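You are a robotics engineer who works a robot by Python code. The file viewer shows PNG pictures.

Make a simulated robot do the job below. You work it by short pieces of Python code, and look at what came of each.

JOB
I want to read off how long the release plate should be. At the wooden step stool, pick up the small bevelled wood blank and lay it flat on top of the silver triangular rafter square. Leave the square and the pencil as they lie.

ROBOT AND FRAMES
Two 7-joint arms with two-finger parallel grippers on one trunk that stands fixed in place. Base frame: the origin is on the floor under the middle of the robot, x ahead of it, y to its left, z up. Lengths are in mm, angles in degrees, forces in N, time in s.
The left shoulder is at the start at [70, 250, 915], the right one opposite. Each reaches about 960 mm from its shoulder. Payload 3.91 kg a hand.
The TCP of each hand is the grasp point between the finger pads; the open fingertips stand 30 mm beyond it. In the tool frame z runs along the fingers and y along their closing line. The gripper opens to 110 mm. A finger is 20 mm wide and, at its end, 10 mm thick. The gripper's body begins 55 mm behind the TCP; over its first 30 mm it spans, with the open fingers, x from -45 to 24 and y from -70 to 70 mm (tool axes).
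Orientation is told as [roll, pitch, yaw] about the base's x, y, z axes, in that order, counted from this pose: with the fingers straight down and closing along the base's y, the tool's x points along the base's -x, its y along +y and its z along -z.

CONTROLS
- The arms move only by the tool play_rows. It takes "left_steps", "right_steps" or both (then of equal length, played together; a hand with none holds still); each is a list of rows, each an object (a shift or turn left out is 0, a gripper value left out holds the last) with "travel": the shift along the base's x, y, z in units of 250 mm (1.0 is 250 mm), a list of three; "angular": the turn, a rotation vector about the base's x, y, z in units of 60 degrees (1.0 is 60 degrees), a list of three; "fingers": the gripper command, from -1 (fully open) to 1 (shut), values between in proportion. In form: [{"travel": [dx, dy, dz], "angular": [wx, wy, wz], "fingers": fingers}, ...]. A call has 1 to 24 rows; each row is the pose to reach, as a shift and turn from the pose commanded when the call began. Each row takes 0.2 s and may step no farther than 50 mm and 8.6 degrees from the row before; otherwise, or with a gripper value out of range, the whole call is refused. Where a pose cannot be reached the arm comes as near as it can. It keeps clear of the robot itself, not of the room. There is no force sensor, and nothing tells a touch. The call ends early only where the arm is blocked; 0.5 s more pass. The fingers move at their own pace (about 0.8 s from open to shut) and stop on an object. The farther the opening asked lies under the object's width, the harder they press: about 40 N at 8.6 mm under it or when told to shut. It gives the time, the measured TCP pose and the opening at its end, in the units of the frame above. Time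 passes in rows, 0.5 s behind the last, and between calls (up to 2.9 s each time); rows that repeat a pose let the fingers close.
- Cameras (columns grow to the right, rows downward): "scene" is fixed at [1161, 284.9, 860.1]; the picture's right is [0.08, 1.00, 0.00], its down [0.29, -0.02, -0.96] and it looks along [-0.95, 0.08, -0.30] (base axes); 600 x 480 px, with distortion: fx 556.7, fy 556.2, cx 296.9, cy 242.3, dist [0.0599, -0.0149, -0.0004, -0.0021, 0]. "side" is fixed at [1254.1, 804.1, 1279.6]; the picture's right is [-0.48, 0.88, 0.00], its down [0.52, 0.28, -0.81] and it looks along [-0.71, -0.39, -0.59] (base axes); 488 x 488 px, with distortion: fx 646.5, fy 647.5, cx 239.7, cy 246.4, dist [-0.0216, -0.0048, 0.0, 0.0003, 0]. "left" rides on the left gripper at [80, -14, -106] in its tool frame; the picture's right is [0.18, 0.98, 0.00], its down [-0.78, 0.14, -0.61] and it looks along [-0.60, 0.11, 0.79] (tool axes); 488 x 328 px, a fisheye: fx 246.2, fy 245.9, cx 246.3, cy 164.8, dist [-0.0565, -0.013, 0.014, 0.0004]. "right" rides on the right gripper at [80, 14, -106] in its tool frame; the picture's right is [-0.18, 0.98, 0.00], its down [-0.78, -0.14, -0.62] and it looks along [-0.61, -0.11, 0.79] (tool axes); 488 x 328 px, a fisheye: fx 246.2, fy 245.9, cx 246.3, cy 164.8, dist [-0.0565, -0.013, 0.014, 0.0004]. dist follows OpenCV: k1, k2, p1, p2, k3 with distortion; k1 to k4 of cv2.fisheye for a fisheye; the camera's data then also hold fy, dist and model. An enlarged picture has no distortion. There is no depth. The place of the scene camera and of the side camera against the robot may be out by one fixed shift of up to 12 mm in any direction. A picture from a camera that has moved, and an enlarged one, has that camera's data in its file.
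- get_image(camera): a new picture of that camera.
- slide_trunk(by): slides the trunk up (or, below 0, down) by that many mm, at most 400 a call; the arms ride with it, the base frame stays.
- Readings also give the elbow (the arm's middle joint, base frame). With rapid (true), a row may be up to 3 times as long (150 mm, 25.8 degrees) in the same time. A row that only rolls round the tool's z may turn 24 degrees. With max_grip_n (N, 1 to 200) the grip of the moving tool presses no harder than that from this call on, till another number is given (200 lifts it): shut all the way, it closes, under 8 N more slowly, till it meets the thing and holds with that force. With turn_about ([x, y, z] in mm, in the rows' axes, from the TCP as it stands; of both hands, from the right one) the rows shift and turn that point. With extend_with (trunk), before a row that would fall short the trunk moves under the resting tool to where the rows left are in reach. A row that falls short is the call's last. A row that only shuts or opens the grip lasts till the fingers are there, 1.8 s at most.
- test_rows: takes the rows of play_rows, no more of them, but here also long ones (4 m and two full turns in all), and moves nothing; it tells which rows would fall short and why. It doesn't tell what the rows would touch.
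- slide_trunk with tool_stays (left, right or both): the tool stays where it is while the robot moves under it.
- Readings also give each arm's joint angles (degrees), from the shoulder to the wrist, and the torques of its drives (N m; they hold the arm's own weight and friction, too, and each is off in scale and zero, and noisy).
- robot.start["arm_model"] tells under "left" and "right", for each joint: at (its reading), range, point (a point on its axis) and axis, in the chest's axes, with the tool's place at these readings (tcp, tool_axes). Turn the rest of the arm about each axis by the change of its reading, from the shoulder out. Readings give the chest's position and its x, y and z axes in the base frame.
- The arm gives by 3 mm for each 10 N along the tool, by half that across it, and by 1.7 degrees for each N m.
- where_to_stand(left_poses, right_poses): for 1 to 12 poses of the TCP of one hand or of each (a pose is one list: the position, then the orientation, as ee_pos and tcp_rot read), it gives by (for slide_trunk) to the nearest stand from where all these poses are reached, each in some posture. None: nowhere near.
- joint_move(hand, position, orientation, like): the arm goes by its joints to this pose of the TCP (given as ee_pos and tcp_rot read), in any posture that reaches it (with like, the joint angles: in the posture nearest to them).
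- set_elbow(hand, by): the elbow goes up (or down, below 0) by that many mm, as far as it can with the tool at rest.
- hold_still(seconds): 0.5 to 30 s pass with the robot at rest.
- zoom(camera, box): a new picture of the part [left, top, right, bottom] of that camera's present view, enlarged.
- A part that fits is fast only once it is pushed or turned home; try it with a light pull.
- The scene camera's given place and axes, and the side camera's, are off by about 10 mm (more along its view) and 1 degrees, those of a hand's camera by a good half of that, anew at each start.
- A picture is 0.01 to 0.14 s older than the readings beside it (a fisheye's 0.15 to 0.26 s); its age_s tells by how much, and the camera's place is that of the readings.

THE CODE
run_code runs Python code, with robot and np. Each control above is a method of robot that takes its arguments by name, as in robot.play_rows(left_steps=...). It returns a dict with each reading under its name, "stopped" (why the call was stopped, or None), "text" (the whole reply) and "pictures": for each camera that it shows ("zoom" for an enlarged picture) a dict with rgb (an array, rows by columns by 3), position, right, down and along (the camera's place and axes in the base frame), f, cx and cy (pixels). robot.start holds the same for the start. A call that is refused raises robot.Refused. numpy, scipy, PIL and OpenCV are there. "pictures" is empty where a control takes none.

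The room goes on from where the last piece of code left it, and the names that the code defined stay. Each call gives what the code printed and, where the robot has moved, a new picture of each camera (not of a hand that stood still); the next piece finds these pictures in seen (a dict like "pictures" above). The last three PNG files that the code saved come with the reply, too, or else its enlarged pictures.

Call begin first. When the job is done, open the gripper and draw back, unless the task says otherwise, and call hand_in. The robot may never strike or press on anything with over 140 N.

Request:
begin()

```text
The code runs in /workdir/runs/start0.
time_s: 0.0
left_ee_pos: [342.4, 497.4, 791.9]
left_tcp_rot: [0.1, 0.0, 0.1]
left_grip_width: 109.9
left_joint angles: [23.4, 122.1, -31.2, 128.4, 111.4, -69.3, 19.4]
left_joint torques: [4.48, 15.74, 6.46, -3.61, -0.08, -0.07, -0.09]
left_elbow: [7.4, 594.9, 1108.3]
right_ee_pos: [571.9, 75.9, 702.8]
right_tcp_rot: [-0.2, 0.2, 0.0]
right_grip_width: 110.1
right_joint angles: [76.3, 6.0, -75.3, 84.9, 74.9, -101.5, 75.6]
right_joint torques: [28.12, -0.81, 7.49, 3.59, 0.25, -0.08, 0.02]
right_elbow: [458.7, -272.4, 826.3]
trunk travel left (down, up): [-350.0, 590.0]
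chest position: [0.8, 1.4, 913.2]
chest axes: [[1.0, -0.0002, -0.003], [0.0002, 1.0, -0.0019], [0.003, 0.0019, 1.0]]
at 0 s; pictures: scene, right, left, side
```

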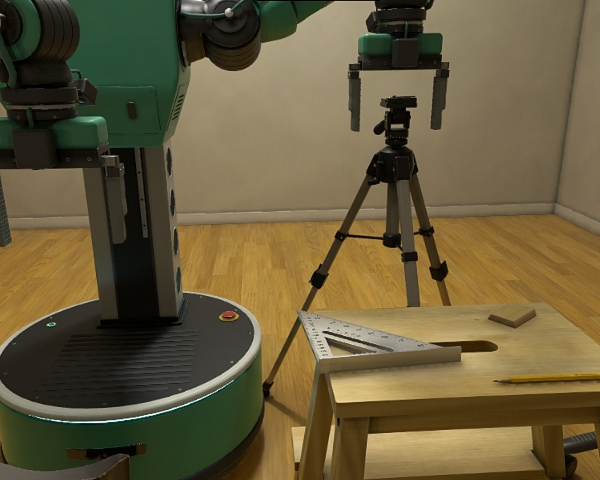

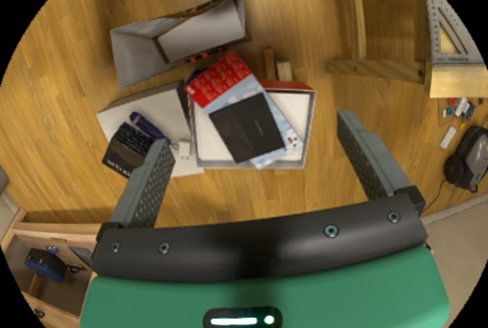

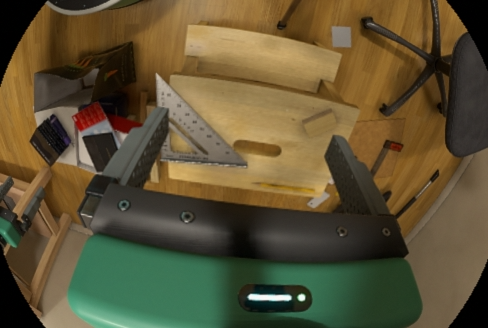

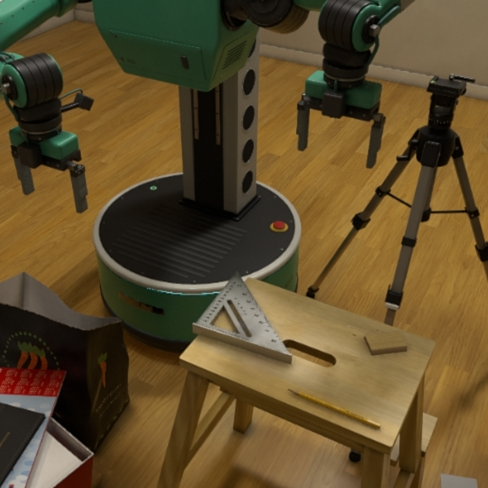

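```python
from PIL import Image
import cv2
print(robot.start.keys())
for c,p in robot.start['pictures'].items():
    print(c,{k:v for k,v in p.items() if k!='rgb'})
def zs(cam,box,name):
    r=robot.zoom(camera=cam,box=box)
    p=r['pictures']['zoom']
    Image.fromarray(p['rgb']).save(name)
    print(name,p['rgb'].shape,{k:v for k,v in p.items() if k!='rgb'})
    return p
z1=zs('scene',[280,270,600,440],'z1.png')
z2=zs('side',[170,250,450,470],'z2.png')
z3=zs('left',[140,50,380,210],'z3.png')
print(robot.start['arm_model'])
```

```text
dict_keys(['stopped', 'text', 'time_s', 'left_ee_pos', 'left_tcp_rot', 'left_grip_width', 'left_joint angles', 'left_joint torques', 'left_elbow', 'right_ee_pos', 'right_tcp_rot', 'right_grip_width', 'right_joint angles', 'right_joint torques', 'right_elbow', 'trunk travel left (down, up)', 'chest position', 'chest axes', 'pictures', 'arm_model'])
scene {'position': array([1161. ,  284.9,  860.1]), 'right': array([0.0821, 0.9966, 0.    ]), 'down': array([ 0.2948, -0.0243, -0.9552]), 'along': array([-0.952 ,  0.0784, -0.2958]), 'f': 556.7, 'cx': 296.9, 'cy': 242.3, 'fy': 556.2, 'dist': array([ 0.0599, -0.0149, -0.0004, -0.0021,  0.    ]), 'model': 'radial', 'age_s': 0.042}
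right {'position': array([492.1,  91.9, 808.4]), 'right': array([ 1.782e-01,  9.840e-01, -8.000e-04]), 'down': array([ 0.7767, -0.1402,  0.6142]), 'along': array([ 0.6042, -0.1101, -0.7892]), 'f': 246.2, 'cx': 246.3, 'cy': 164.8, 'fy': 245.9, 'dist': array([-0.0565, -0.013 ,  0.014 ,  0.0004]), 'model': 'fisheye', 'age_s': 0.237}
left {'position': array([264. , 482.9, 900.4]), 'right': array([-1.770e-01,  9.842e-01,  5.000e-04]), 'down': array([0.7765, 0.1393, 0.6145]), 'along': array([ 0.6048,  0.1091, -0.7889]), 'f': 246.2, 'cx': 246.3, 'cy': 164.8, 'fy': 245.9, 'dist': array([-0.0565, -0.013 ,  0.014 ,  0.0004]), 'model': 'fisheye', 'age_s': 0.203}
side {'position': array([1254.1,  804.1, 1279.6]), 'right': array([-0.4798,  0.8774,  0.    ]), 'down': array([ 0.5183,  0.2834, -0.8069]), 'along': array([-0.7079, -0.3871, -0.5907]), 'f': 646.5, 'cx': 239.7, 'cy': 246.4, 'fy': 647.5, 'dist': array([-0.0216, -0.0048,  0.    ,  0.0003,  0.    ]), 'model': 'radial', 'age_s': 0.024}
z1.png (479, 600, 3) {'position': array([1161. ,  284.9,  860.1]), 'right': array([0.0821, 0.9966, 0.    ]), 'down': array([ 0.2948, -0.0243, -0.9552]), 'along': array([-0.952 ,  0.0784, -0.2958]), 'f': 1056.6, 'cx': 31.9, 'cy': 26.8, 'age_s': 0.042}
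z2.png (488, 488, 3) {'position': array([1254.1,  804.1, 1279.6]), 'right': array([-0.4798,  0.8774,  0.    ]), 'down': array([ 0.5183,  0.2834, -0.8069]), 'along': array([-0.7079, -0.3871, -0.5907]), 'f': 1122.0, 'cx': 121.2, 'cy': 50.9, 'age_s': 0.024}
z3.png (488, 488, 3) {'position': array([264. , 482.9, 900.4]), 'right': array([-1.770e-01,  9.842e-01,  5.000e-04]), 'down': array([0.7765, 0.1393, 0.6145]), 'along': array([ 0.6048,  0.1091, -0.7889]), 'f': 402.7, 'cx': 208.7, 'cy': 321.1, 'age_s': 0.203}
{'left': {'at': [23.4, 122.09, -31.2, 128.4, 111.37, -69.28, 19.4], 'range': [[-66.0, 170.0], [-23.0, 147.0], [-147.0, 147.0], [2.0, 144.0], [-164.0, 164.0], [-115.0, 115.0], [-172.0, 172.0]], 'point': [[67.3, 172.7, 0.9], [67.3, 248.3, 1.0], [41.8, 349.8, 59.6], [1.5, 592.3, 195.2], [114.7, 572.3, 160.6], [337.1, 494.3, 72.5], [337.4, 494.5, 17.5]], 'axis': [[0.0, -1.0, -0.0019], [0.9166, -0.0008, 0.3999], [0.2124, -0.8463, -0.4885], [-0.185, 0.456, -0.8705], [-0.8839, 0.31, 0.3502], [-0.3326, -0.9431, -0.0048], [-0.0051, -0.0032, 1.0]], 'slides': [False, False, False, False, False, False, False], 'tcp': [338.1, 494.9, -117.5], 'tool_axes': [[-1.0, 0.0006, -0.0051], [0.0005, 1.0, 0.0032], [0.0051, 0.0032, -1.0]]}, 'right': {'at': [76.34, 5.98, -75.35, 84.91, 74.89, -101.48, 75.61], 'range': [[-66.0, 170.0], [-23.0, 147.0], [-147.0, 147.0], [2.0, 144.0], [-164.0, 164.0], [-115.0, 115.0], [-172.0, 172.0]], 'point': [[67.3, -176.1, 0.2], [67.3, -251.7, 0.1], [183.3, -264.2, -27.8], [457.3, -274.0, -88.3], [504.9, -165.4, -69.3], [565.9, 73.3, -18.3], [566.2, 73.4, -73.3]], 'axis': [[0.0, -1.0, -0.0019], [-0.2332, 0.0018, -0.9724], [0.9671, -0.1037, -0.2321], [0.2, -0.2533, 0.9465], [0.2422, 0.9488, 0.2028], [0.9687, -0.2482, 0.0042], [0.0051, 0.0026, -1.0]], 'slides': [False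, False, False, False, False, False, False], 'tcp': [566.8, 73.8, -208.3], 'tool_axes': [[-1.0, -0.0004, -0.0051], [-0.0004, 1.0, 0.0026], [0.0051, 0.0026, -1.0]]}}
at 0 s; pictures: z1.png, z2.png, z3.png
```

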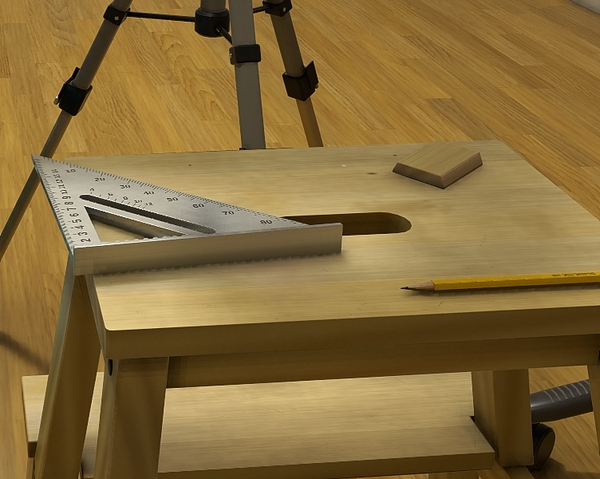

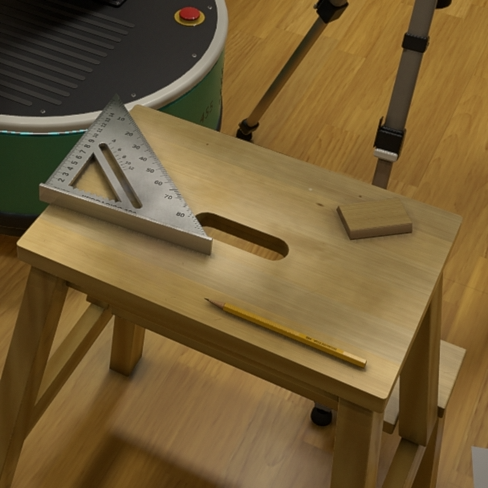

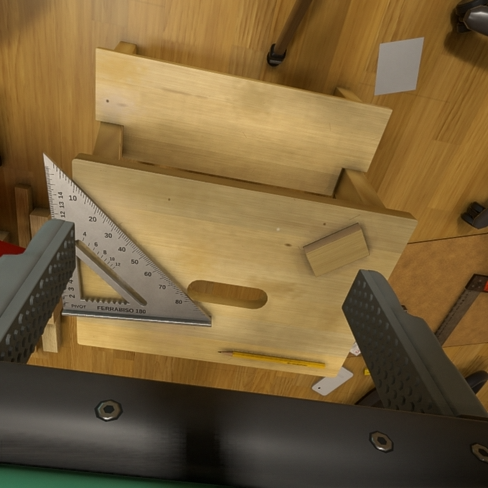

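```python
z1=zs('scene',[470,285,555,345],'z1.png')
z2=zs('side',[350,310,425,380],'z2.png')
z3=zs('left',[290,92,350,152],'z3.png')
```

```text
z1.png (479, 600, 3) {'position': array([1161. ,  284.9,  860.1]), 'right': array([0.0821, 0.9966, 0.    ]), 'down': array([ 0.2948, -0.0243, -0.9552]), 'along': array([-0.952 ,  0.0784, -0.2958]), 'f': 4000.0, 'cx': -1237.4, 'cy': -280.1, 'age_s': 0.042}
z2.png (488, 488, 3) {'position': array([1254.1,  804.1, 1279.6]), 'right': array([-0.4798,  0.8774,  0.    ]), 'down': array([ 0.5183,  0.2834, -0.8069]), 'along': array([-0.7079, -0.3871, -0.5907]), 'f': 4186.0, 'cx': -714.9, 'cy': -394.8, 'age_s': 0.024}
z3.png (488, 488, 3) {'position': array([264. , 482.9, 900.4]), 'right': array([-1.770e-01,  9.842e-01,  5.000e-04]), 'down': array([0.7765, 0.1393, 0.6145]), 'along': array([ 0.6048,  0.1091, -0.7889]), 'f': 1670.8, 'cx': -300.6, 'cy': 564.8, 'age_s': 0.203}
at 0 s; pictures: z1.png, z2.png, z3.png
```

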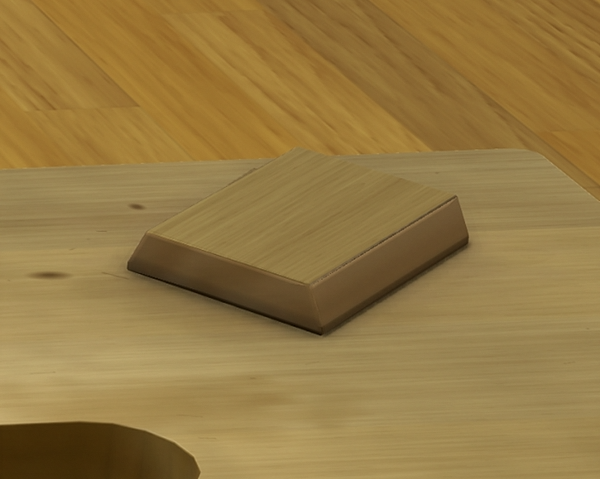

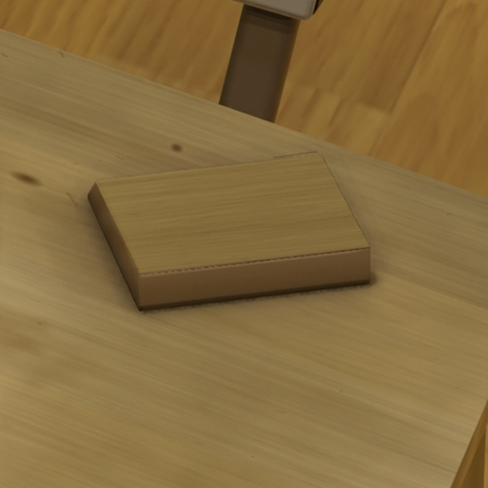

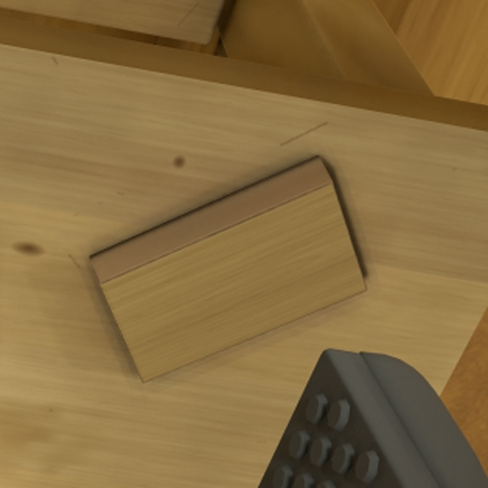

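```python
s1=zs('scene',[285,280,475,400],'s1.png')
s2=zs('side',[180,260,310,380],'s2.png')
s3=zs('left',[140,60,260,180],'s3.png')
```

```text
s1.png (479, 600, 3) {'position': array([1161. ,  284.9,  860.1]), 'right': array([0.0821, 0.9966, 0.    ]), 'down': array([ 0.2948, -0.0243, -0.9552]), 'along': array([-0.952 ,  0.0784, -0.2958]), 'f': 1764.4, 'cx': 37.6, 'cy': -69.4, 'age_s': 0.042}
s2.png (488, 488, 3) {'position': array([1254.1,  804.1, 1279.6]), 'right': array([-0.4798,  0.8774,  0.    ]), 'down': array([ 0.5183,  0.2834, -0.8069]), 'along': array([-0.7079, -0.3871, -0.5907]), 'f': 2423.2, 'cx': 224.0, 'cy': -31.9, 'age_s': 0.024}
s3.png (488, 488, 3) {'position': array([264. , 482.9, 900.4]), 'right': array([-1.770e-01,  9.842e-01,  5.000e-04]), 'down': array([0.7765, 0.1393, 0.6145]), 'along': array([ 0.6048,  0.1091, -0.7889]), 'f': 856.7, 'cx': 436.2, 'cy': 430.4, 'age_s': 0.203}
at 0 s; pictures: s1.png, s2.png, s3.png
```

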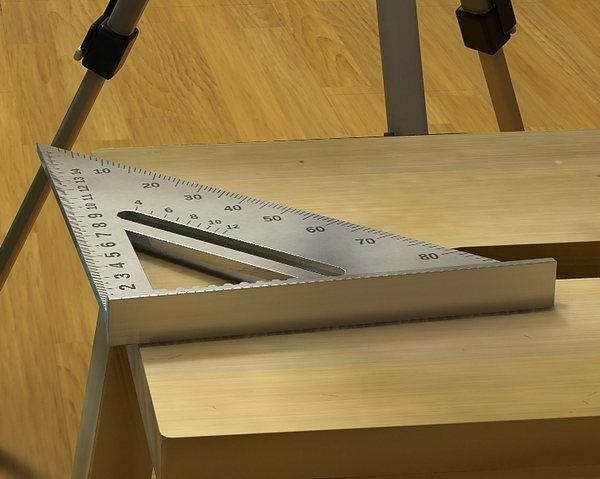

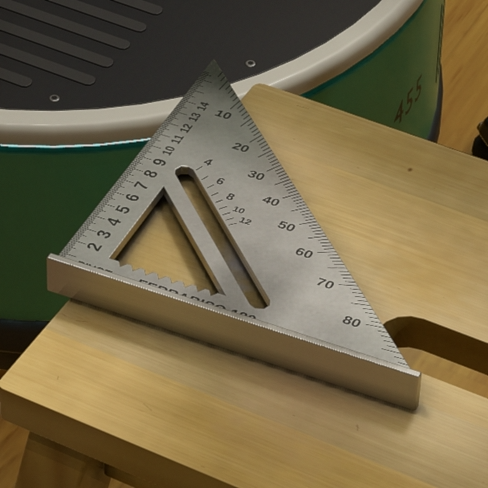

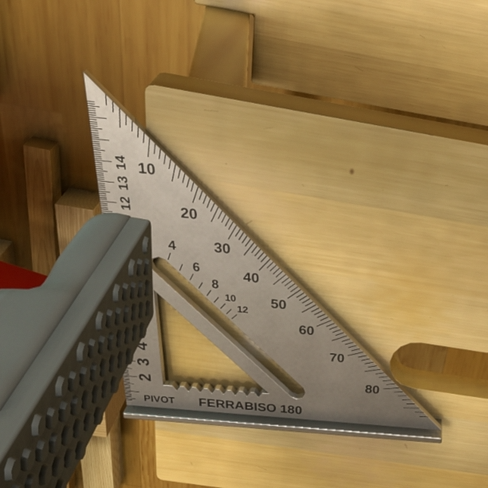

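```python
def ray(p,u,v):
    d=p['along']+p['right']*(u-p['cx'])/p['f']+p['down']*(v-p['cy'])/p['f']
    return np.array(p['position'],float),d/np.linalg.norm(d)
def tri(*obs):
    A=np.zeros((3,3));b=np.zeros(3);R=[]
    for p,u,v in obs:
        o,d=ray(p,u,v);M=np.eye(3)-np.outer(d,d);A+=M;b+=M@o;R.append((o,M))
    x=np.linalg.solve(A,b)
    return np.round(x,1),[round(np.linalg.norm(M@(x-o)),1) for o,M in R]
def onz(p,u,v,z):
    o,d=ray(p,u,v);return o+d*(z-o[2])/d[2]
def proj(p,X):
    d=np.array(X)-p['position'];z=d@p['along']
    return np.array([p['cx']+p['f']*(d@p['right'])/z,p['cy']+p['f']*(d@p['down'])/z])
# blank top corners
print('A',tri((z1,148,233),(z2,96,183),(z3,101,283)))
print('B',tri((z1,310,285),(z2,138,274),(z3,143,381)))
print('C',tri((z1,457,196),(z2,369,247),(z3,366,290)))
print('D',tri((z1,300,149),(z2,321,153),(z3,332,181)))
print('Ab',tri((z1,127,269),(z2,88,198),(z3,90,257)))
print('Bb',tri((z1,323,335),(z2,140,310)))
print('Cb',tri((z1,468,243),(z2,370,284)))
print('tip',tri((s1,37,144),(s2,214,58),(s3,84,71)))
print('fenceR top',tri((s1,556,260),(s2,419,377),(s3,441,440)))
print('fenceL top',tri((s1,107,299),(s2,47,258),(s3,123,417)))
print('fenceR bot',tri((s1,555,308),(s2,415,410)))
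print('fenceL bot',tri((s1,109,345),(s2,48,290)))
print('knot',tri((s1,301,161),(s2,410,169),(s3,352,171)))
print('knot2',tri((z1,137,206),(z2,177,148),(z3,179,161)))
print('knot3',tri((z1,48,275),(z2,25,179),(z3,27,248)))
```

```text
A (array([453.8, 617.4, 519.7]), [np.float64(7.0), np.float64(10.5), np.float64(6.3)])
B (array([480.1, 638.2, 519.7]), [np.float64(7.4), np.float64(10.5), np.float64(6.4)])
C (array([443.3, 685.9, 520.5]), [np.float64(7.5), np.float64(9.9), np.float64(5.8)])
D (array([416.4, 664.9, 520.6]), [np.float64(7.3), np.float64(9.8), np.float64(5.7)])
Ab (array([451.1, 615.2, 510.9]), [np.float64(6.8), np.float64(10.4), np.float64(6.3)])
Bb (array([503.2, 635.7, 524.2]), [np.float64(3.0), np.float64(3.0)])
Cb (array([466.3, 683.1, 524.1]), [np.float64(3.4), np.float64(3.4)])
tip (array([399.6, 344.2, 513.3]), [np.float64(5.6), np.float64(11.6), np.float64(8.7)])
fenceR top (array([563. , 533.6, 528. ]), [np.float64(7.3), np.float64(11.3), np.float64(7.7)])
fenceL top (array([578.8, 356.6, 527.9]), [np.float64(6.8), np.float64(11.4), np.float64(9.4)])
fenceR bot (array([584.9, 530. , 524.6]), [np.float64(2.4), np.float64(2.4)])
fenceL bot (array([601.6, 357.6, 527.7]), [np.float64(1.5), np.float64(1.5)])
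knot (array([424.3, 465.3, 510.8]), [np.float64(6.0), np.float64(11.2), np.float64(7.7)])
knot2 (array([421.8, 629.2, 511. ]), [np.float64(7.1), np.float64(10.3), np.float64(6.0)])
knot3 (array([451.9, 598.4, 510.5]), [np.float64(6.9), np.float64(10.6), np.float64(6.4)])
at 0 s; pictures: none, as the robot has not moved
```

```python
from scipy.spatial.transform import Rotation as Rot
R0=np.diag([-1.,1,-1])
def Rof(rpy): return Rot.from_euler('xyz',rpy,degrees=True).as_matrix()@R0
cmd={'p':np.array(robot.start['left_ee_pos'],float),'R':Rof(robot.start['left_tcp_rot'])}
last=robot.start
def mkrows(p,R,step=30,astep=6,fingers=None,hold=0):
    dp=np.array(p,float)-cmd['p'];rv=Rot.from_matrix(R@cmd['R'].T).as_rotvec(degrees=True)
    n=int(max(1,np.ceil(np.linalg.norm(dp)/step),np.ceil(np.linalg.norm(rv)/astep)))
    rows=[]
    for i in list(range(1,n+1))+[n]*hold:
        r={'travel':list(map(float,dp*i/n/250)),'angular':list(map(float,rv*i/n/60))}
        if fingers is not None: r['fingers']=float(fingers)
        rows.append(r)
    return rows
def show(r):
    for k in ['stopped','time_s','left_ee_pos','left_tcp_rot','left_grip_width','left_joint angles','left_joint torques','left_elbow','chest position']:
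        print(k,r.get(k))
def go(p,rpy=None,R=None,step=30,astep=6,fingers=None,hold=1,quiet=False,**kw):
    global last
    if R is None: R=cmd['R'] if rpy is None else Rof(rpy)
    rows=mkrows(p,R,step,astep,fingers,hold)
    r=robot.play_rows(left_steps=rows,**kw)
    cmd['p']=np.array(p,float);cmd['R']=R;last=r
    if not quiet or r['stopped']: show(r)
    return r
P=robot.start['pictures']
print('tripod top',tri((P['scene'],398,100),(P['side'],447,82)))
print(robot.test_rows(left_steps=mkrows([450,600,680],Rof([0,0,0])))['text'])
print(robot.where_to_stand(left_poses=[[448,651,540,0,0,38],[448,651,540,0,0,0],[510,430,545,0,0,-40],[510,430,545,0,0,50]])['text'])
```

```text
tripod top (array([ 22.7, 583.6, 801.9]), [np.float64(0.2), np.float64(0.2)])
every row is in reach
by: 0.0
at 0 s; pictures: scene, side
```

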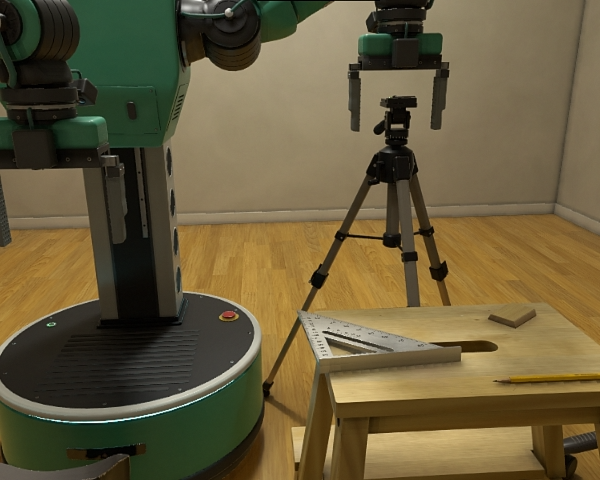

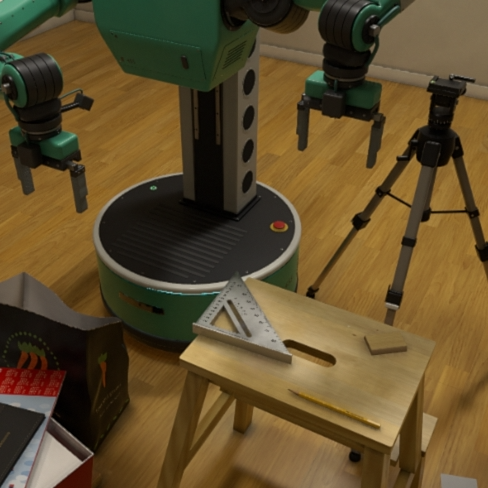

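```python
views=[]
def snap(name,box=None):
    r=robot.get_image(camera='left');p=r['pictures']['left']
    p['tcp']=np.array(last['left_ee_pos']);p['rot']=np.array(last['left_tcp_rot'])
    views.append(p);return p
def fproj(p,X):
    d=np.atleast_2d(np.array(X,float))-p['position']
    c=np.stack([d@p['right'],d@p['down'],d@p['along']],-1)
    if p.get('model')=='fisheye':
        r=np.hypot(c[:,0],c[:,1]);th=np.arctan2(r,c[:,2]);k=p['dist']
        td=th*(1+k[0]*th**2+k[1]*th**4+k[2]*th**6+k[3]*th**8)
        return np.stack([p['cx']+p['f']*td*c[:,0]/r,p['cy']+p['fy']*td*c[:,1]/r],-1)
    return np.stack([p['cx']+p['f']*c[:,0]/c[:,2],p['cy']+p['f']*c[:,1]/c[:,2]],-1)
def zat(X,half,name,cam='left'):
    p=robot.get_image(camera=cam)['pictures'][cam]
    u,v=fproj(p,X)[0];H,W=p['rgb'].shape[:2]
    b=[int(max(0,u-half)),int(max(0,v-half)),int(min(W,u+half)),int(min(H,v+half))]
    q=robot.zoom(camera=cam,box=b)['pictures']['zoom']
    q['tcp']=np.array(last['left_ee_pos']);q['rot']=np.array(last['left_tcp_rot'])
    Image.fromarray(q['rgb']).save(name);print(name,b,q['rgb'].shape)
    return q
go([420,640,650],[0,0,0],hold=2)
b1=zat([445,645,512],50,'b1.png')
```

```text
stopped None
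time_s 2.9
left_ee_pos [418.6, 639.4, 650.7]
left_tcp_rot [0.0, 0.1, 0.0]
left_grip_width 109.9
left_joint angles [11.9, 101.3, -33.5, 100.4, 97.6, -67.2, 4.4]
left_joint torques [8.77, 21.85, 8.18, -1.53, -0.03, -0.02, -0.05]
left_elbow [70.3, 645.0, 985.6]
chest position [1.0, 1.7, 913.2]
b1.png [196, 56, 296, 156] (488, 488, 3)
at 3 s; pictures: scene, left, side, b1.png
```

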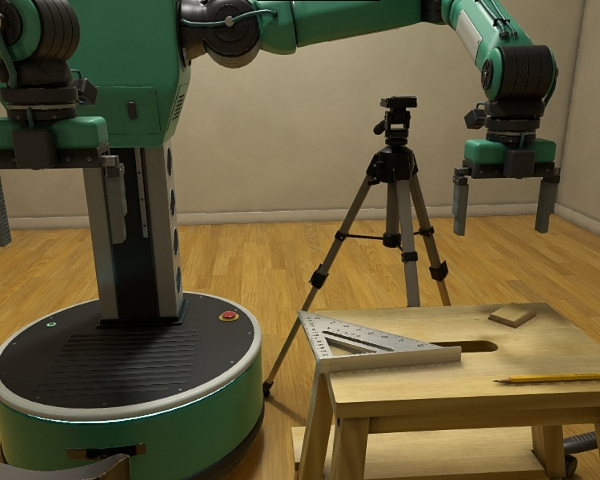

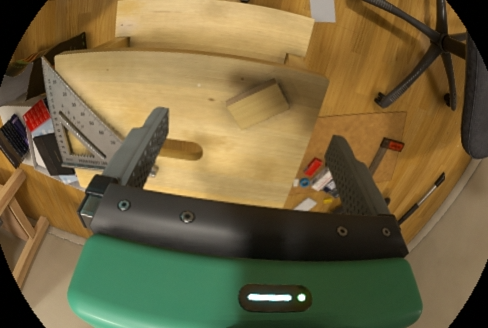

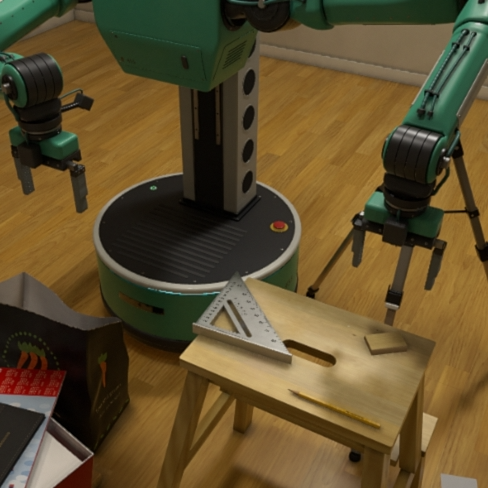

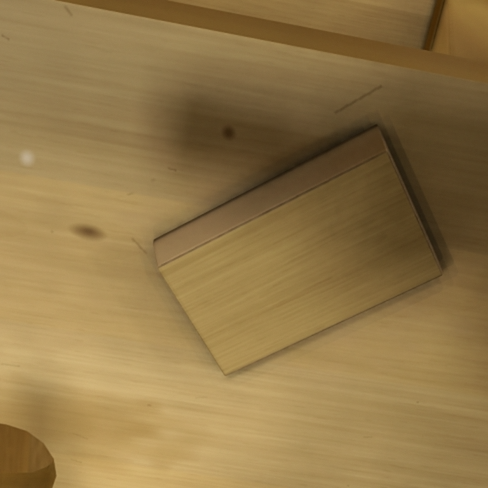

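```python
go([480,660,640],[0,0,38],hold=2)
b2=zat([445,645,512],60,'b2.png')
go([440,560,640],[0,0,70],hold=2)
b3=zat([445,645,512],60,'b3.png')
go([450,690,640],[0,0,-30],hold=2)
b4=zat([445,645,512],60,'b4.png')
```

```text
stopped None
time_s 4.8
left_ee_pos [479.7, 659.5, 642.6]
left_tcp_rot [-0.2, 0.3, 37.7]
left_grip_width 109.9
left_joint angles [18.6, 81.7, -21.7, 87.8, 82.5, -86.7, 38.5]
left_joint torques [10.56, 22.26, 8.83, 1.19, -0.02, -0.02, -0.11]
left_elbow [108.6, 645.3, 860.4]
chest position [1.2, 1.8, 913.2]
b2.png [203, 0, 323, 111] (488, 488, 3)
stopped None
time_s 6.6
left_ee_pos [440.6, 559.9, 641.3]
left_tcp_rot [0.2, 0.0, 69.7]
left_grip_width 109.9
left_joint angles [10.8, 90.8, -23.5, 107.8, 86.5, -77.7, 87.7]
left_joint torques [9.19, 20.76, 9.01, -0.14, 0.04, 0.01, -0.07]
left_elbow [87.8, 649.3, 915.1]
chest position [1.2, 1.7, 913.2]
b3.png [193, 90, 313, 210] (488, 488, 3)
stopped None
time_s 10.6
left_ee_pos [449.6, 689.5, 641.1]
left_tcp_rot [0.0, 0.0, -30.2]
left_grip_width 109.9
left_joint angles [11.0, 91.3, -24.2, 87.8, 91.7, -76.7, -33.0]
left_joint torques [9.0, 23.48, 8.85, -0.34, -0.19, 0.02, -0.05]
left_elbow [87.9, 650.3, 919.4]
chest position [2.4, 2.5, 915.1]
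b4.png [143, 34, 263, 154] (488, 488, 3)
at 11 s; pictures: scene, left, side, b2.png, b3.png, b4.png
```

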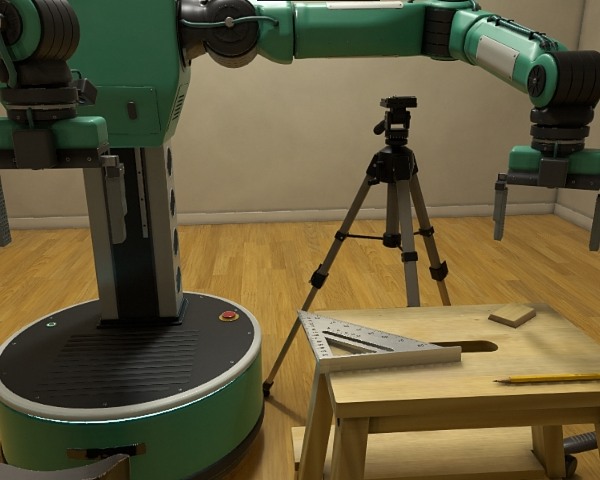

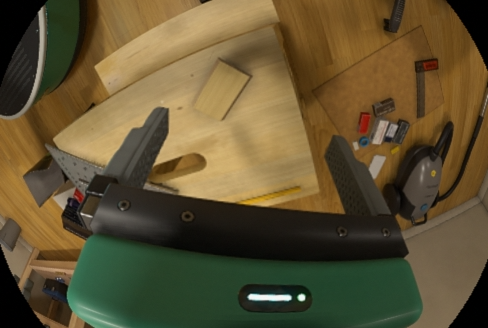

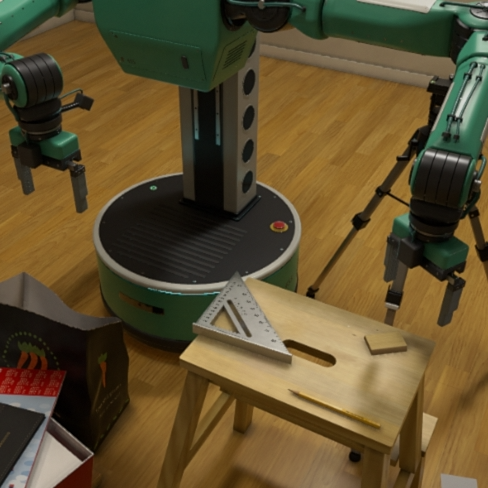

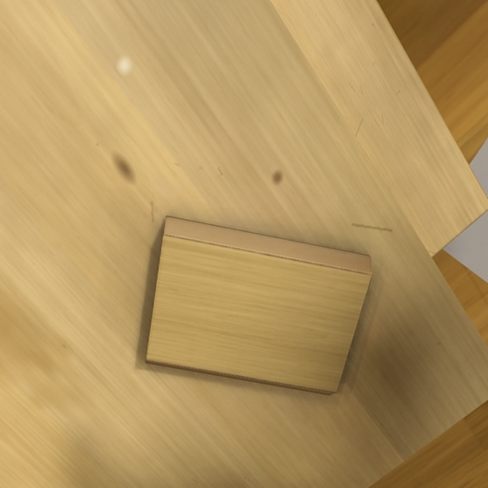

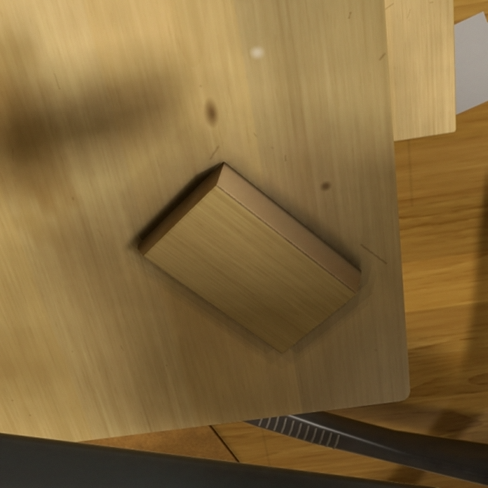

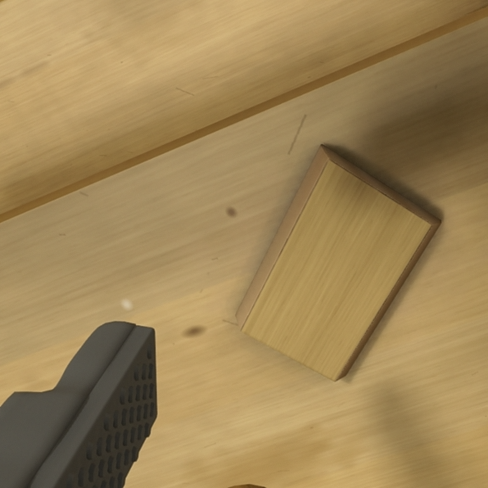

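```python
a=robot.start['pictures']['scene']['rgb'][80:320,300:470];b=seen['scene']['rgb'][80:320,300:470]
im=np.hstack([a,b,np.clip(np.abs(a.astype(int)-b)*3,0,255).astype(np.uint8)])
Image.fromarray(im).resize((im.shape[1]*2,im.shape[0]*2)).save('cmp.png')
r=robot.set_elbow(hand='left',by=130);show(r);last=r
z3['tcp']=np.array(robot.start['left_ee_pos']);z3['rot']=np.array(robot.start['left_tcp_rot'])
s3['tcp']=z3['tcp'];s3['rot']=z3['rot']
obs={
'A':[(z3,101,283),(b1,159,267),(b2,163,235),(b3,217,184),(b4,241,330)],
'B':[(z3,143,381),(b1,225,375),(b2,146,360),(b3,144,256),(b4,336,380)],
'C':[(z3,366,290),(b1,441,273),(b2,336,391),(b3,283,353),(b4,433,224)],
'D':[(z3,332,181),(b1,388,151),(b2,371,274),(b3,356,292),(b4,329,160)],
'Ab':[(z3,90,257),(b1,153,240),(b2,166,216),(b3,224,162)],
'Db':[(z3,320,156),(b1,378,125),(b2,371,255),(b3,362,271),(b4,322,144)],
'k2':[(z3,179,161),(b1,229,132),(b2,277.5,177),(b3,326,186),(b4,231,212)],
'k3':[(z3,27,248),(b1,87,232),(b2,123.5,168),(b3,211,112),(b4,194,331)],
'w':[(b1,27,158),(b2,124.5,65),(b3,257,52.5),(b4,126,304)],
}
for k,o in obs.items(): print(k,tri(*o))
for p in [z3,b1,b2,b3,b4]:
    R=Rof(p['rot']);print(R.T@(p['position']-p['tcp']),R.T@p['along'])
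```

```text
stopped None
time_s 12.5
left_ee_pos [449.2, 689.7, 641.4]
left_tcp_rot [0.1, 0.0, -30.1]
left_grip_width 109.9
left_joint angles [-24.4, 113.6, -14.9, 87.8, 118.9, -53.0, -40.0]
left_joint torques [12.37, 19.89, 6.91, -4.3, -0.12, -0.16, -0.03]
left_elbow [149.9, 621.5, 1052.7]
chest position [2.7, 2.2, 917.0]
A (array([453.3, 624.8, 506.1]), [np.float64(1.2), np.float64(1.1), np.float64(0.6), np.float64(3.7), np.float64(3.3)])
B (array([480.7, 646.5, 505.9]), [np.float64(0.8), np.float64(1.1), np.float64(0.8), np.float64(3.7), np.float64(3.1)])
C (array([442.4, 694.6, 506.4]), [np.float64(1.4), np.float64(1.4), np.float64(0.2), np.float64(3.7), np.float64(3.6)])
D (array([415.3, 673.1, 506.1]), [np.float64(1.1), np.float64(1.3), np.float64(0.2), np.float64(3.5), np.float64(3.7)])
Ab (array([449.3, 621.9, 498.7]), [np.float64(1.8), np.float64(0.7), np.float64(1.5), np.float64(2.5)])
Db (array([412.2, 671.1, 497.9]), [np.float64(1.4), np.float64(1.3), np.float64(0.4), np.float64(3.6), np.float64(3.7)])
k2 (array([420.6, 636.7, 496.9]), [np.float64(1.1), np.float64(1.4), np.float64(0.1), np.float64(3.4), np.float64(3.6)])
k3 (array([451.6, 605.7, 496.4]), [np.float64(1.1), np.float64(1.2), np.float64(0.3), np.float64(3.5), np.float64(3.3)])
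w (array([435.1, 589.5, 496.2]), [np.float64(0.9), np.float64(0.4), np.float64(3.1), np.float64(3.6)])
[  78.42518785  -14.17375417 -108.52490315] [-0.60498949  0.10666721  0.78908737]
[  82.08679993  -13.6        -106.95689448] [-0.60457824  0.1084      0.78914601]
[  78.42477994  -14.77147866 -108.23995246] [-0.60457278  0.10818771  0.78917246]
[  78.62015475  -13.35142493 -108.14726404] [-0.60600172  0.11063691  0.78779099]
[  80.29441238  -13.52543312 -107.6       ] [-0.60651483  0.10736059  0.7878    ]
at 12 s; pictures: scene, side, cmp.png
```

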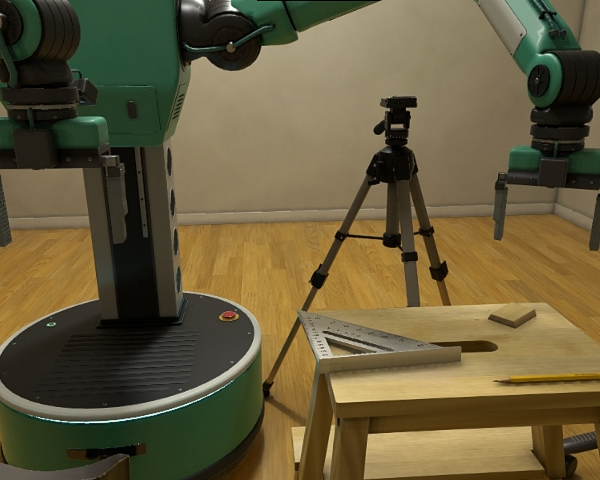

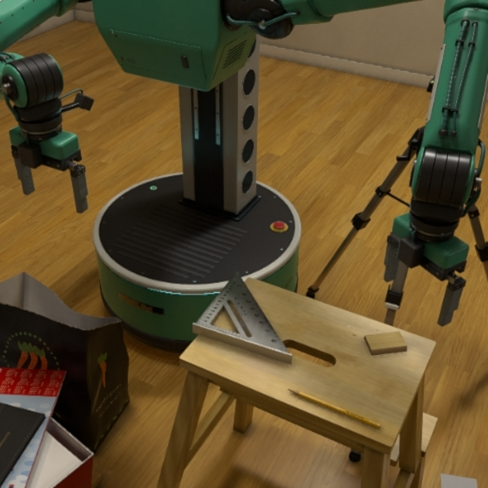

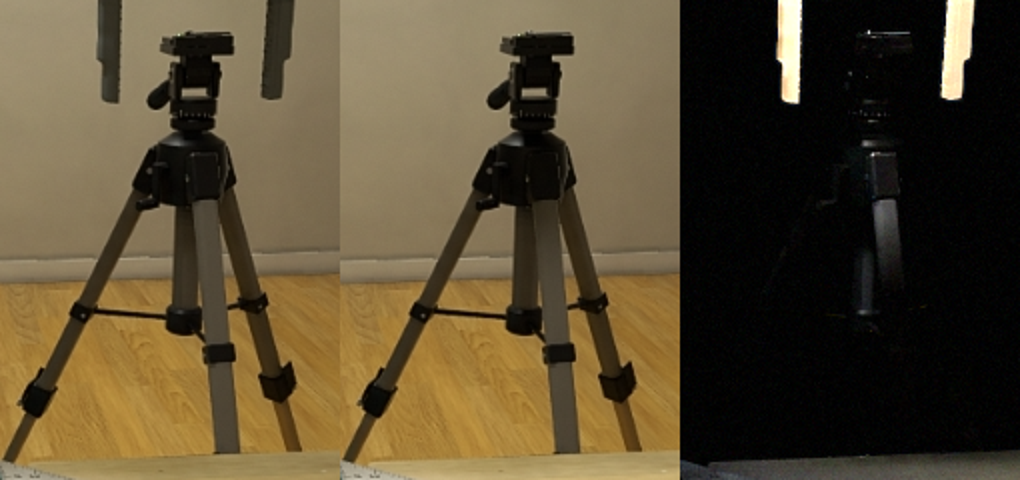

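```python
from scipy.optimize import least_squares
def corr(p,x,dv=None):
    C=np.stack([p['right'],p['down'],p['along']],1)
    C2=C@Rot.from_rotvec(x[3:6],degrees=True).as_matrix()
    q=dict(p);q['position']=p['position']+C@x[:3]
    if dv is not None:
        q['position']=q['position']+dv[:3];C2=Rot.from_rotvec(dv[3:],degrees=True).as_matrix()@C2
    q['right'],q['down'],q['along']=C2.T
    return q
def BA(obs,sv=0.6,sa=0.1):
    keys=list(obs);vs=[]
    for k in keys:
        for p,u,v in obs[k]:
            if not any(np.allclose(p['position'],w) for w in vs): vs.append(p['position'])
    vi=lambda p:[i for i,w in enumerate(vs) if np.allclose(p['position'],w)][0]
    O=[(j,vi(p),p,u,v) for j,k in enumerate(keys) for p,u,v in obs[k]]
    X0=np.concatenate([np.zeros(6),np.zeros(6*len(vs))]+[tri(*obs[k])[0] for k in keys])
    n=6+6*len(vs)
    def f(x):
        r=[x[:3]/5,x[3:6]/0.7];dv=x[6:n].reshape(-1,6);r.append((dv/np.array([sv]*3+[sa]*3)).ravel())
        Xs=x[n:].reshape(-1,3)
        for j,i,p,u,v in O:
            r.append((proj(corr(p,x[:6],dv[i]),Xs[j])-[u,v])/1.0)
        return np.concatenate(r)
    s=least_squares(f,X0);x=s.x
    cov=np.linalg.inv(s.jac.T@s.jac);sd=np.sqrt(np.diag(cov))
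    print('mount',x[:6].round(2),sd[:6].round(2),'rms',np.sqrt(np.mean(s.fun[n:]**2)).round(2))
    print(x[6:n].reshape(-1,6).round(2))
    out={}
    for j,k in enumerate(keys):
        out[k]=x[n+3*j:n+3*j+3];print(k,out[k].round(1),sd[n+3*j:n+3*j+3].round(1))
    return x[:6],out
mount,pts=BA(obs)
```

```text
mount [-3.12 -2.21 -2.25 -0.43 -0.04  0.05] [1.35 3.24 4.03 0.24 0.24 0.35] rms 0.52
[[-0.58 -0.06 -0.1  -0.03  0.11  0.08]
 [ 1.44  0.48 -0.06  0.08 -0.16  0.02]
 [-0.75  0.27 -0.53  0.02  0.1  -0.05]
 [ 0.46 -0.33  0.38 -0.   -0.04 -0.05]
 [-0.58 -0.35  0.31 -0.07  0.04 -0.01]]
A [453.9 622.  507. ] [0.7 0.7 5.2]
B [481.3 643.6 507. ] [0.7 0.7 5.2]
C [443.1 692.1 507. ] [0.7 0.8 5.3]
D [415.8 670.6 506.8] [0.7 0.8 5.2]
Ab [451.  619.7 498.5] [0.7 0.7 5.2]
Db [412.7 668.6 498.7] [0.7 0.8 5.2]
k2 [421.1 634.  497.6] [0.7 0.8 5.2]
k3 [452.1 602.9 497.4] [0.7 0.7 5.2]
w [435.7 586.8 497.9] [0.8 0.8 5.2]
at 12 s; pictures: none, as the robot has not moved
```

```python
go([450,640,640],[0,0,0],hold=0,quiet=True)
go([440,600,620],[30,0,0],hold=3)
b5=zat([445,645,505],60,'b5.png')
go([440,690,620],[-25,0,0],hold=3)
b6=zat([445,645,505],60,'b6.png')
go([450,640,620],[0,25,0],hold=3)
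b7=zat([445,645,505],60,'b7.png')
```

```text
stopped None
time_s 15.6
left_ee_pos [438.0, 600.5, 621.9]
left_tcp_rot [29.9, 0.1, 0.0]
left_grip_width 109.9
left_joint angles [-42.8, 143.5, -17.4, 112.4, 79.1, -35.2, 55.8]
left_joint torques [16.84, 10.23, 1.34, -3.64, -0.14, -0.4, -0.11]
left_elbow [301.9, 491.5, 1132.9]
chest position [3.4, 2.1, 914.0]
b5.png [165, 27, 285, 147] (488, 488, 3)
stopped None
time_s 18.9
left_ee_pos [438.6, 688.2, 621.3]
left_tcp_rot [-25.1, -0.2, -0.5]
left_grip_width 109.9
left_joint angles [-36.2, 99.8, 4.9, 72.5, 133.6, -72.8, -28.5]
left_joint torques [11.01, 20.06, 7.11, -2.61, 0.27, -0.31, -0.09]
left_elbow [125.8, 642.5, 959.5]
chest position [2.0, 2.4, 913.9]
b6.png [194, 32, 314, 152] (488, 488, 3)
stopped None
time_s 21.4
left_ee_pos [449.6, 640.6, 622.1]
left_tcp_rot [-0.3, 24.9, -0.3]
left_grip_width 109.9
left_joint angles [-50.0, 124.2, 1.3, 81.2, 126.7, -70.9, -7.1]
left_joint torques [16.17, 12.54, 4.4, -4.7, -0.16, -0.55, -0.12]
left_elbow [255.8, 581.1, 1043.8]
chest position [3.6, 1.6, 914.3]
b7.png [183, 72, 303, 192] (488, 488, 3)
at 21 s; pictures: scene, left, side, b5.png, b6.png, b7.png
```

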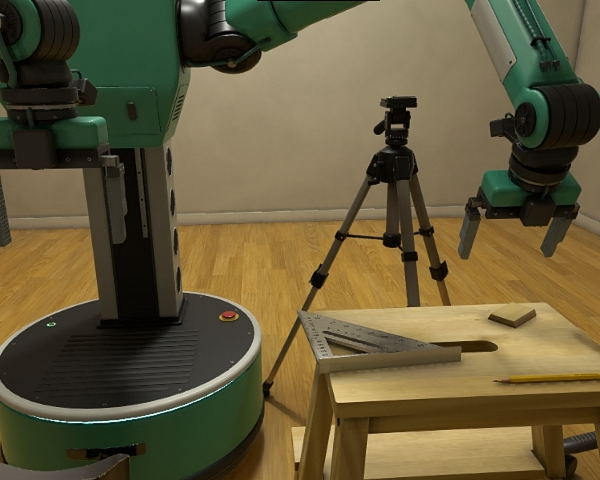

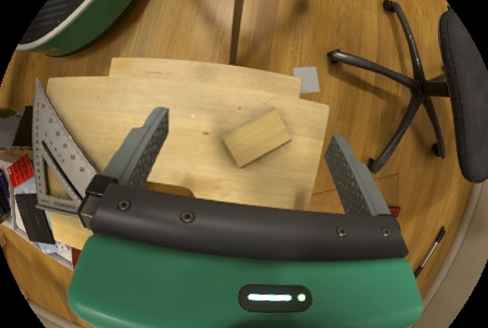

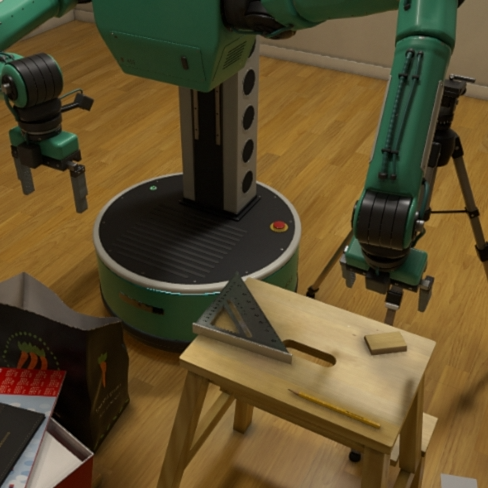

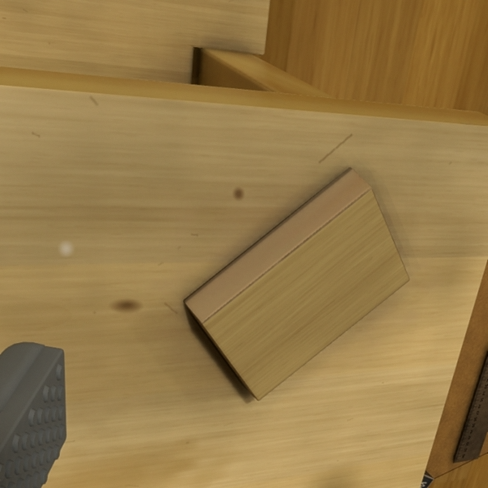

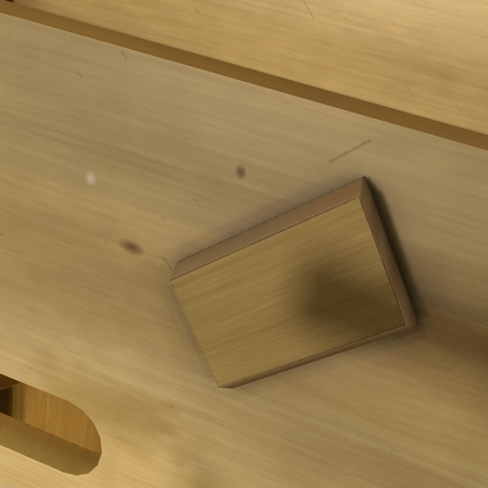

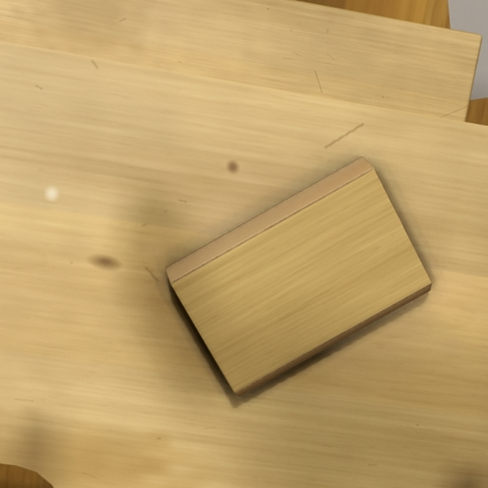

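```python
add={'A':[(b5,202,323),(b6,171,280),(b7,172,283)],
'B':[(b5,259,400),(b6,218,386),(b7,234,392)],
'C':[(b5,409,278),(b6,406,324),(b7,431,282)],
'D':[(b5,371,187),(b6,359,196),(b7,373,168)],
'Ab':[(b5,184,301),(b7,166,269)],
'Db':[(b5,351,168),(b6,364,177),(b7,363,157)],
'k2':[(b5,238.5,194),(b6,240.5,172),(b7,233,167)],
'k3':[(b5,126,305.5),(b6,131,246.5),(b7,104,262)],
'w':[(b5,66,248.5),(b6,90.5,178),(b7,51.5,193)]}
for k in add: obs[k]+=add[k]
obs['Cb']=[(b4,441,221),(b6,415,326),(b7,431,290),(b2,335,394)]
mount,pts=BA(obs)
go([480,520,640],[0,0,0],hold=0,quiet=True)
go([490,420,620],[0,0,0],hold=3)
q1=zat([500,420,505],125,'q1.png')
go([520,430,620],[0,20,0],hold=3)
q2=zat([500,420,505],125,'q2.png')
```

```text
mount [-2.59 -0.43 -3.74 -0.32 -0.16  0.08] [1.08 1.02 1.36 0.17 0.2  0.29] rms 0.58
[[-0.58  0.1  -0.11 -0.01  0.1   0.11]
 [ 1.46  0.55 -0.32  0.09 -0.16  0.03]
 [-0.65  0.29 -0.94  0.01  0.09 -0.09]
 [ 0.44 -0.34  0.29 -0.01 -0.04 -0.05]
 [-0.54 -0.3   0.09 -0.05  0.04 -0.01]
 [-0.5  -0.54  0.42 -0.01  0.04 -0.  ]
 [ 1.11  0.44  0.47  0.01 -0.13  0.06]
 [-0.74 -0.21  0.09 -0.02  0.1   0.04]]
A [453.9 622.1 508.5] [0.6 0.6 1. ]
B [481.3 643.6 508.8] [0.6 0.6 1.1]
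C [443.2 692.3 508.4] [0.6 0.6 1.1]
D [415.8 670.8 508.4] [0.6 0.7 1. ]
Ab [451.2 619.9 499.8] [0.6 0.6 1.1]
Db [412.9 668.8 500.1] [0.7 0.7 1. ]
k2 [421.2 634.2 499.1] [0.6 0.7 1. ]
k3 [452.1 603.  499. ] [0.6 0.6 1.1]
w [435.7 586.9 499.4] [0.7 0.7 1.1]
Cb [445.  694.4 503.3] [0.7 0.6 1.2]
stopped None
time_s 24.4
left_ee_pos [488.6, 419.2, 621.6]
left_tcp_rot [0.1, 0.1, -0.3]
left_grip_width 109.9
left_joint angles [-44.7, 134.1, 6.5, 112.9, 109.1, -38.5, 34.4]
left_joint torques [16.62, 9.78, 5.23, -2.72, 0.0, -0.14, -0.1]
left_elbow [282.4, 535.7, 1099.6]
chest position [2.7, 0.9, 915.6]
q1.png [120, 0, 370, 224] (488, 488, 3)
stopped None
time_s 25.9
left_ee_pos [518.6, 429.5, 623.3]
left_tcp_rot [-0.4, 20.1, -0.3]
left_grip_width 109.9
left_joint angles [-56.9, 137.1, 17.7, 94.5, 128.4, -63.0, 17.7]
left_joint torques [20.08, 7.5, 5.15, -3.14, -0.03, -0.32, -0.04]
left_elbow [327.3, 515.5, 1062.9]
chest position [2.9, 0.9, 915.6]
q2.png [108, 0, 358, 232] (488, 488, 3)
at 26 s; pictures: scene, left, side, q1.png, q2.png
```

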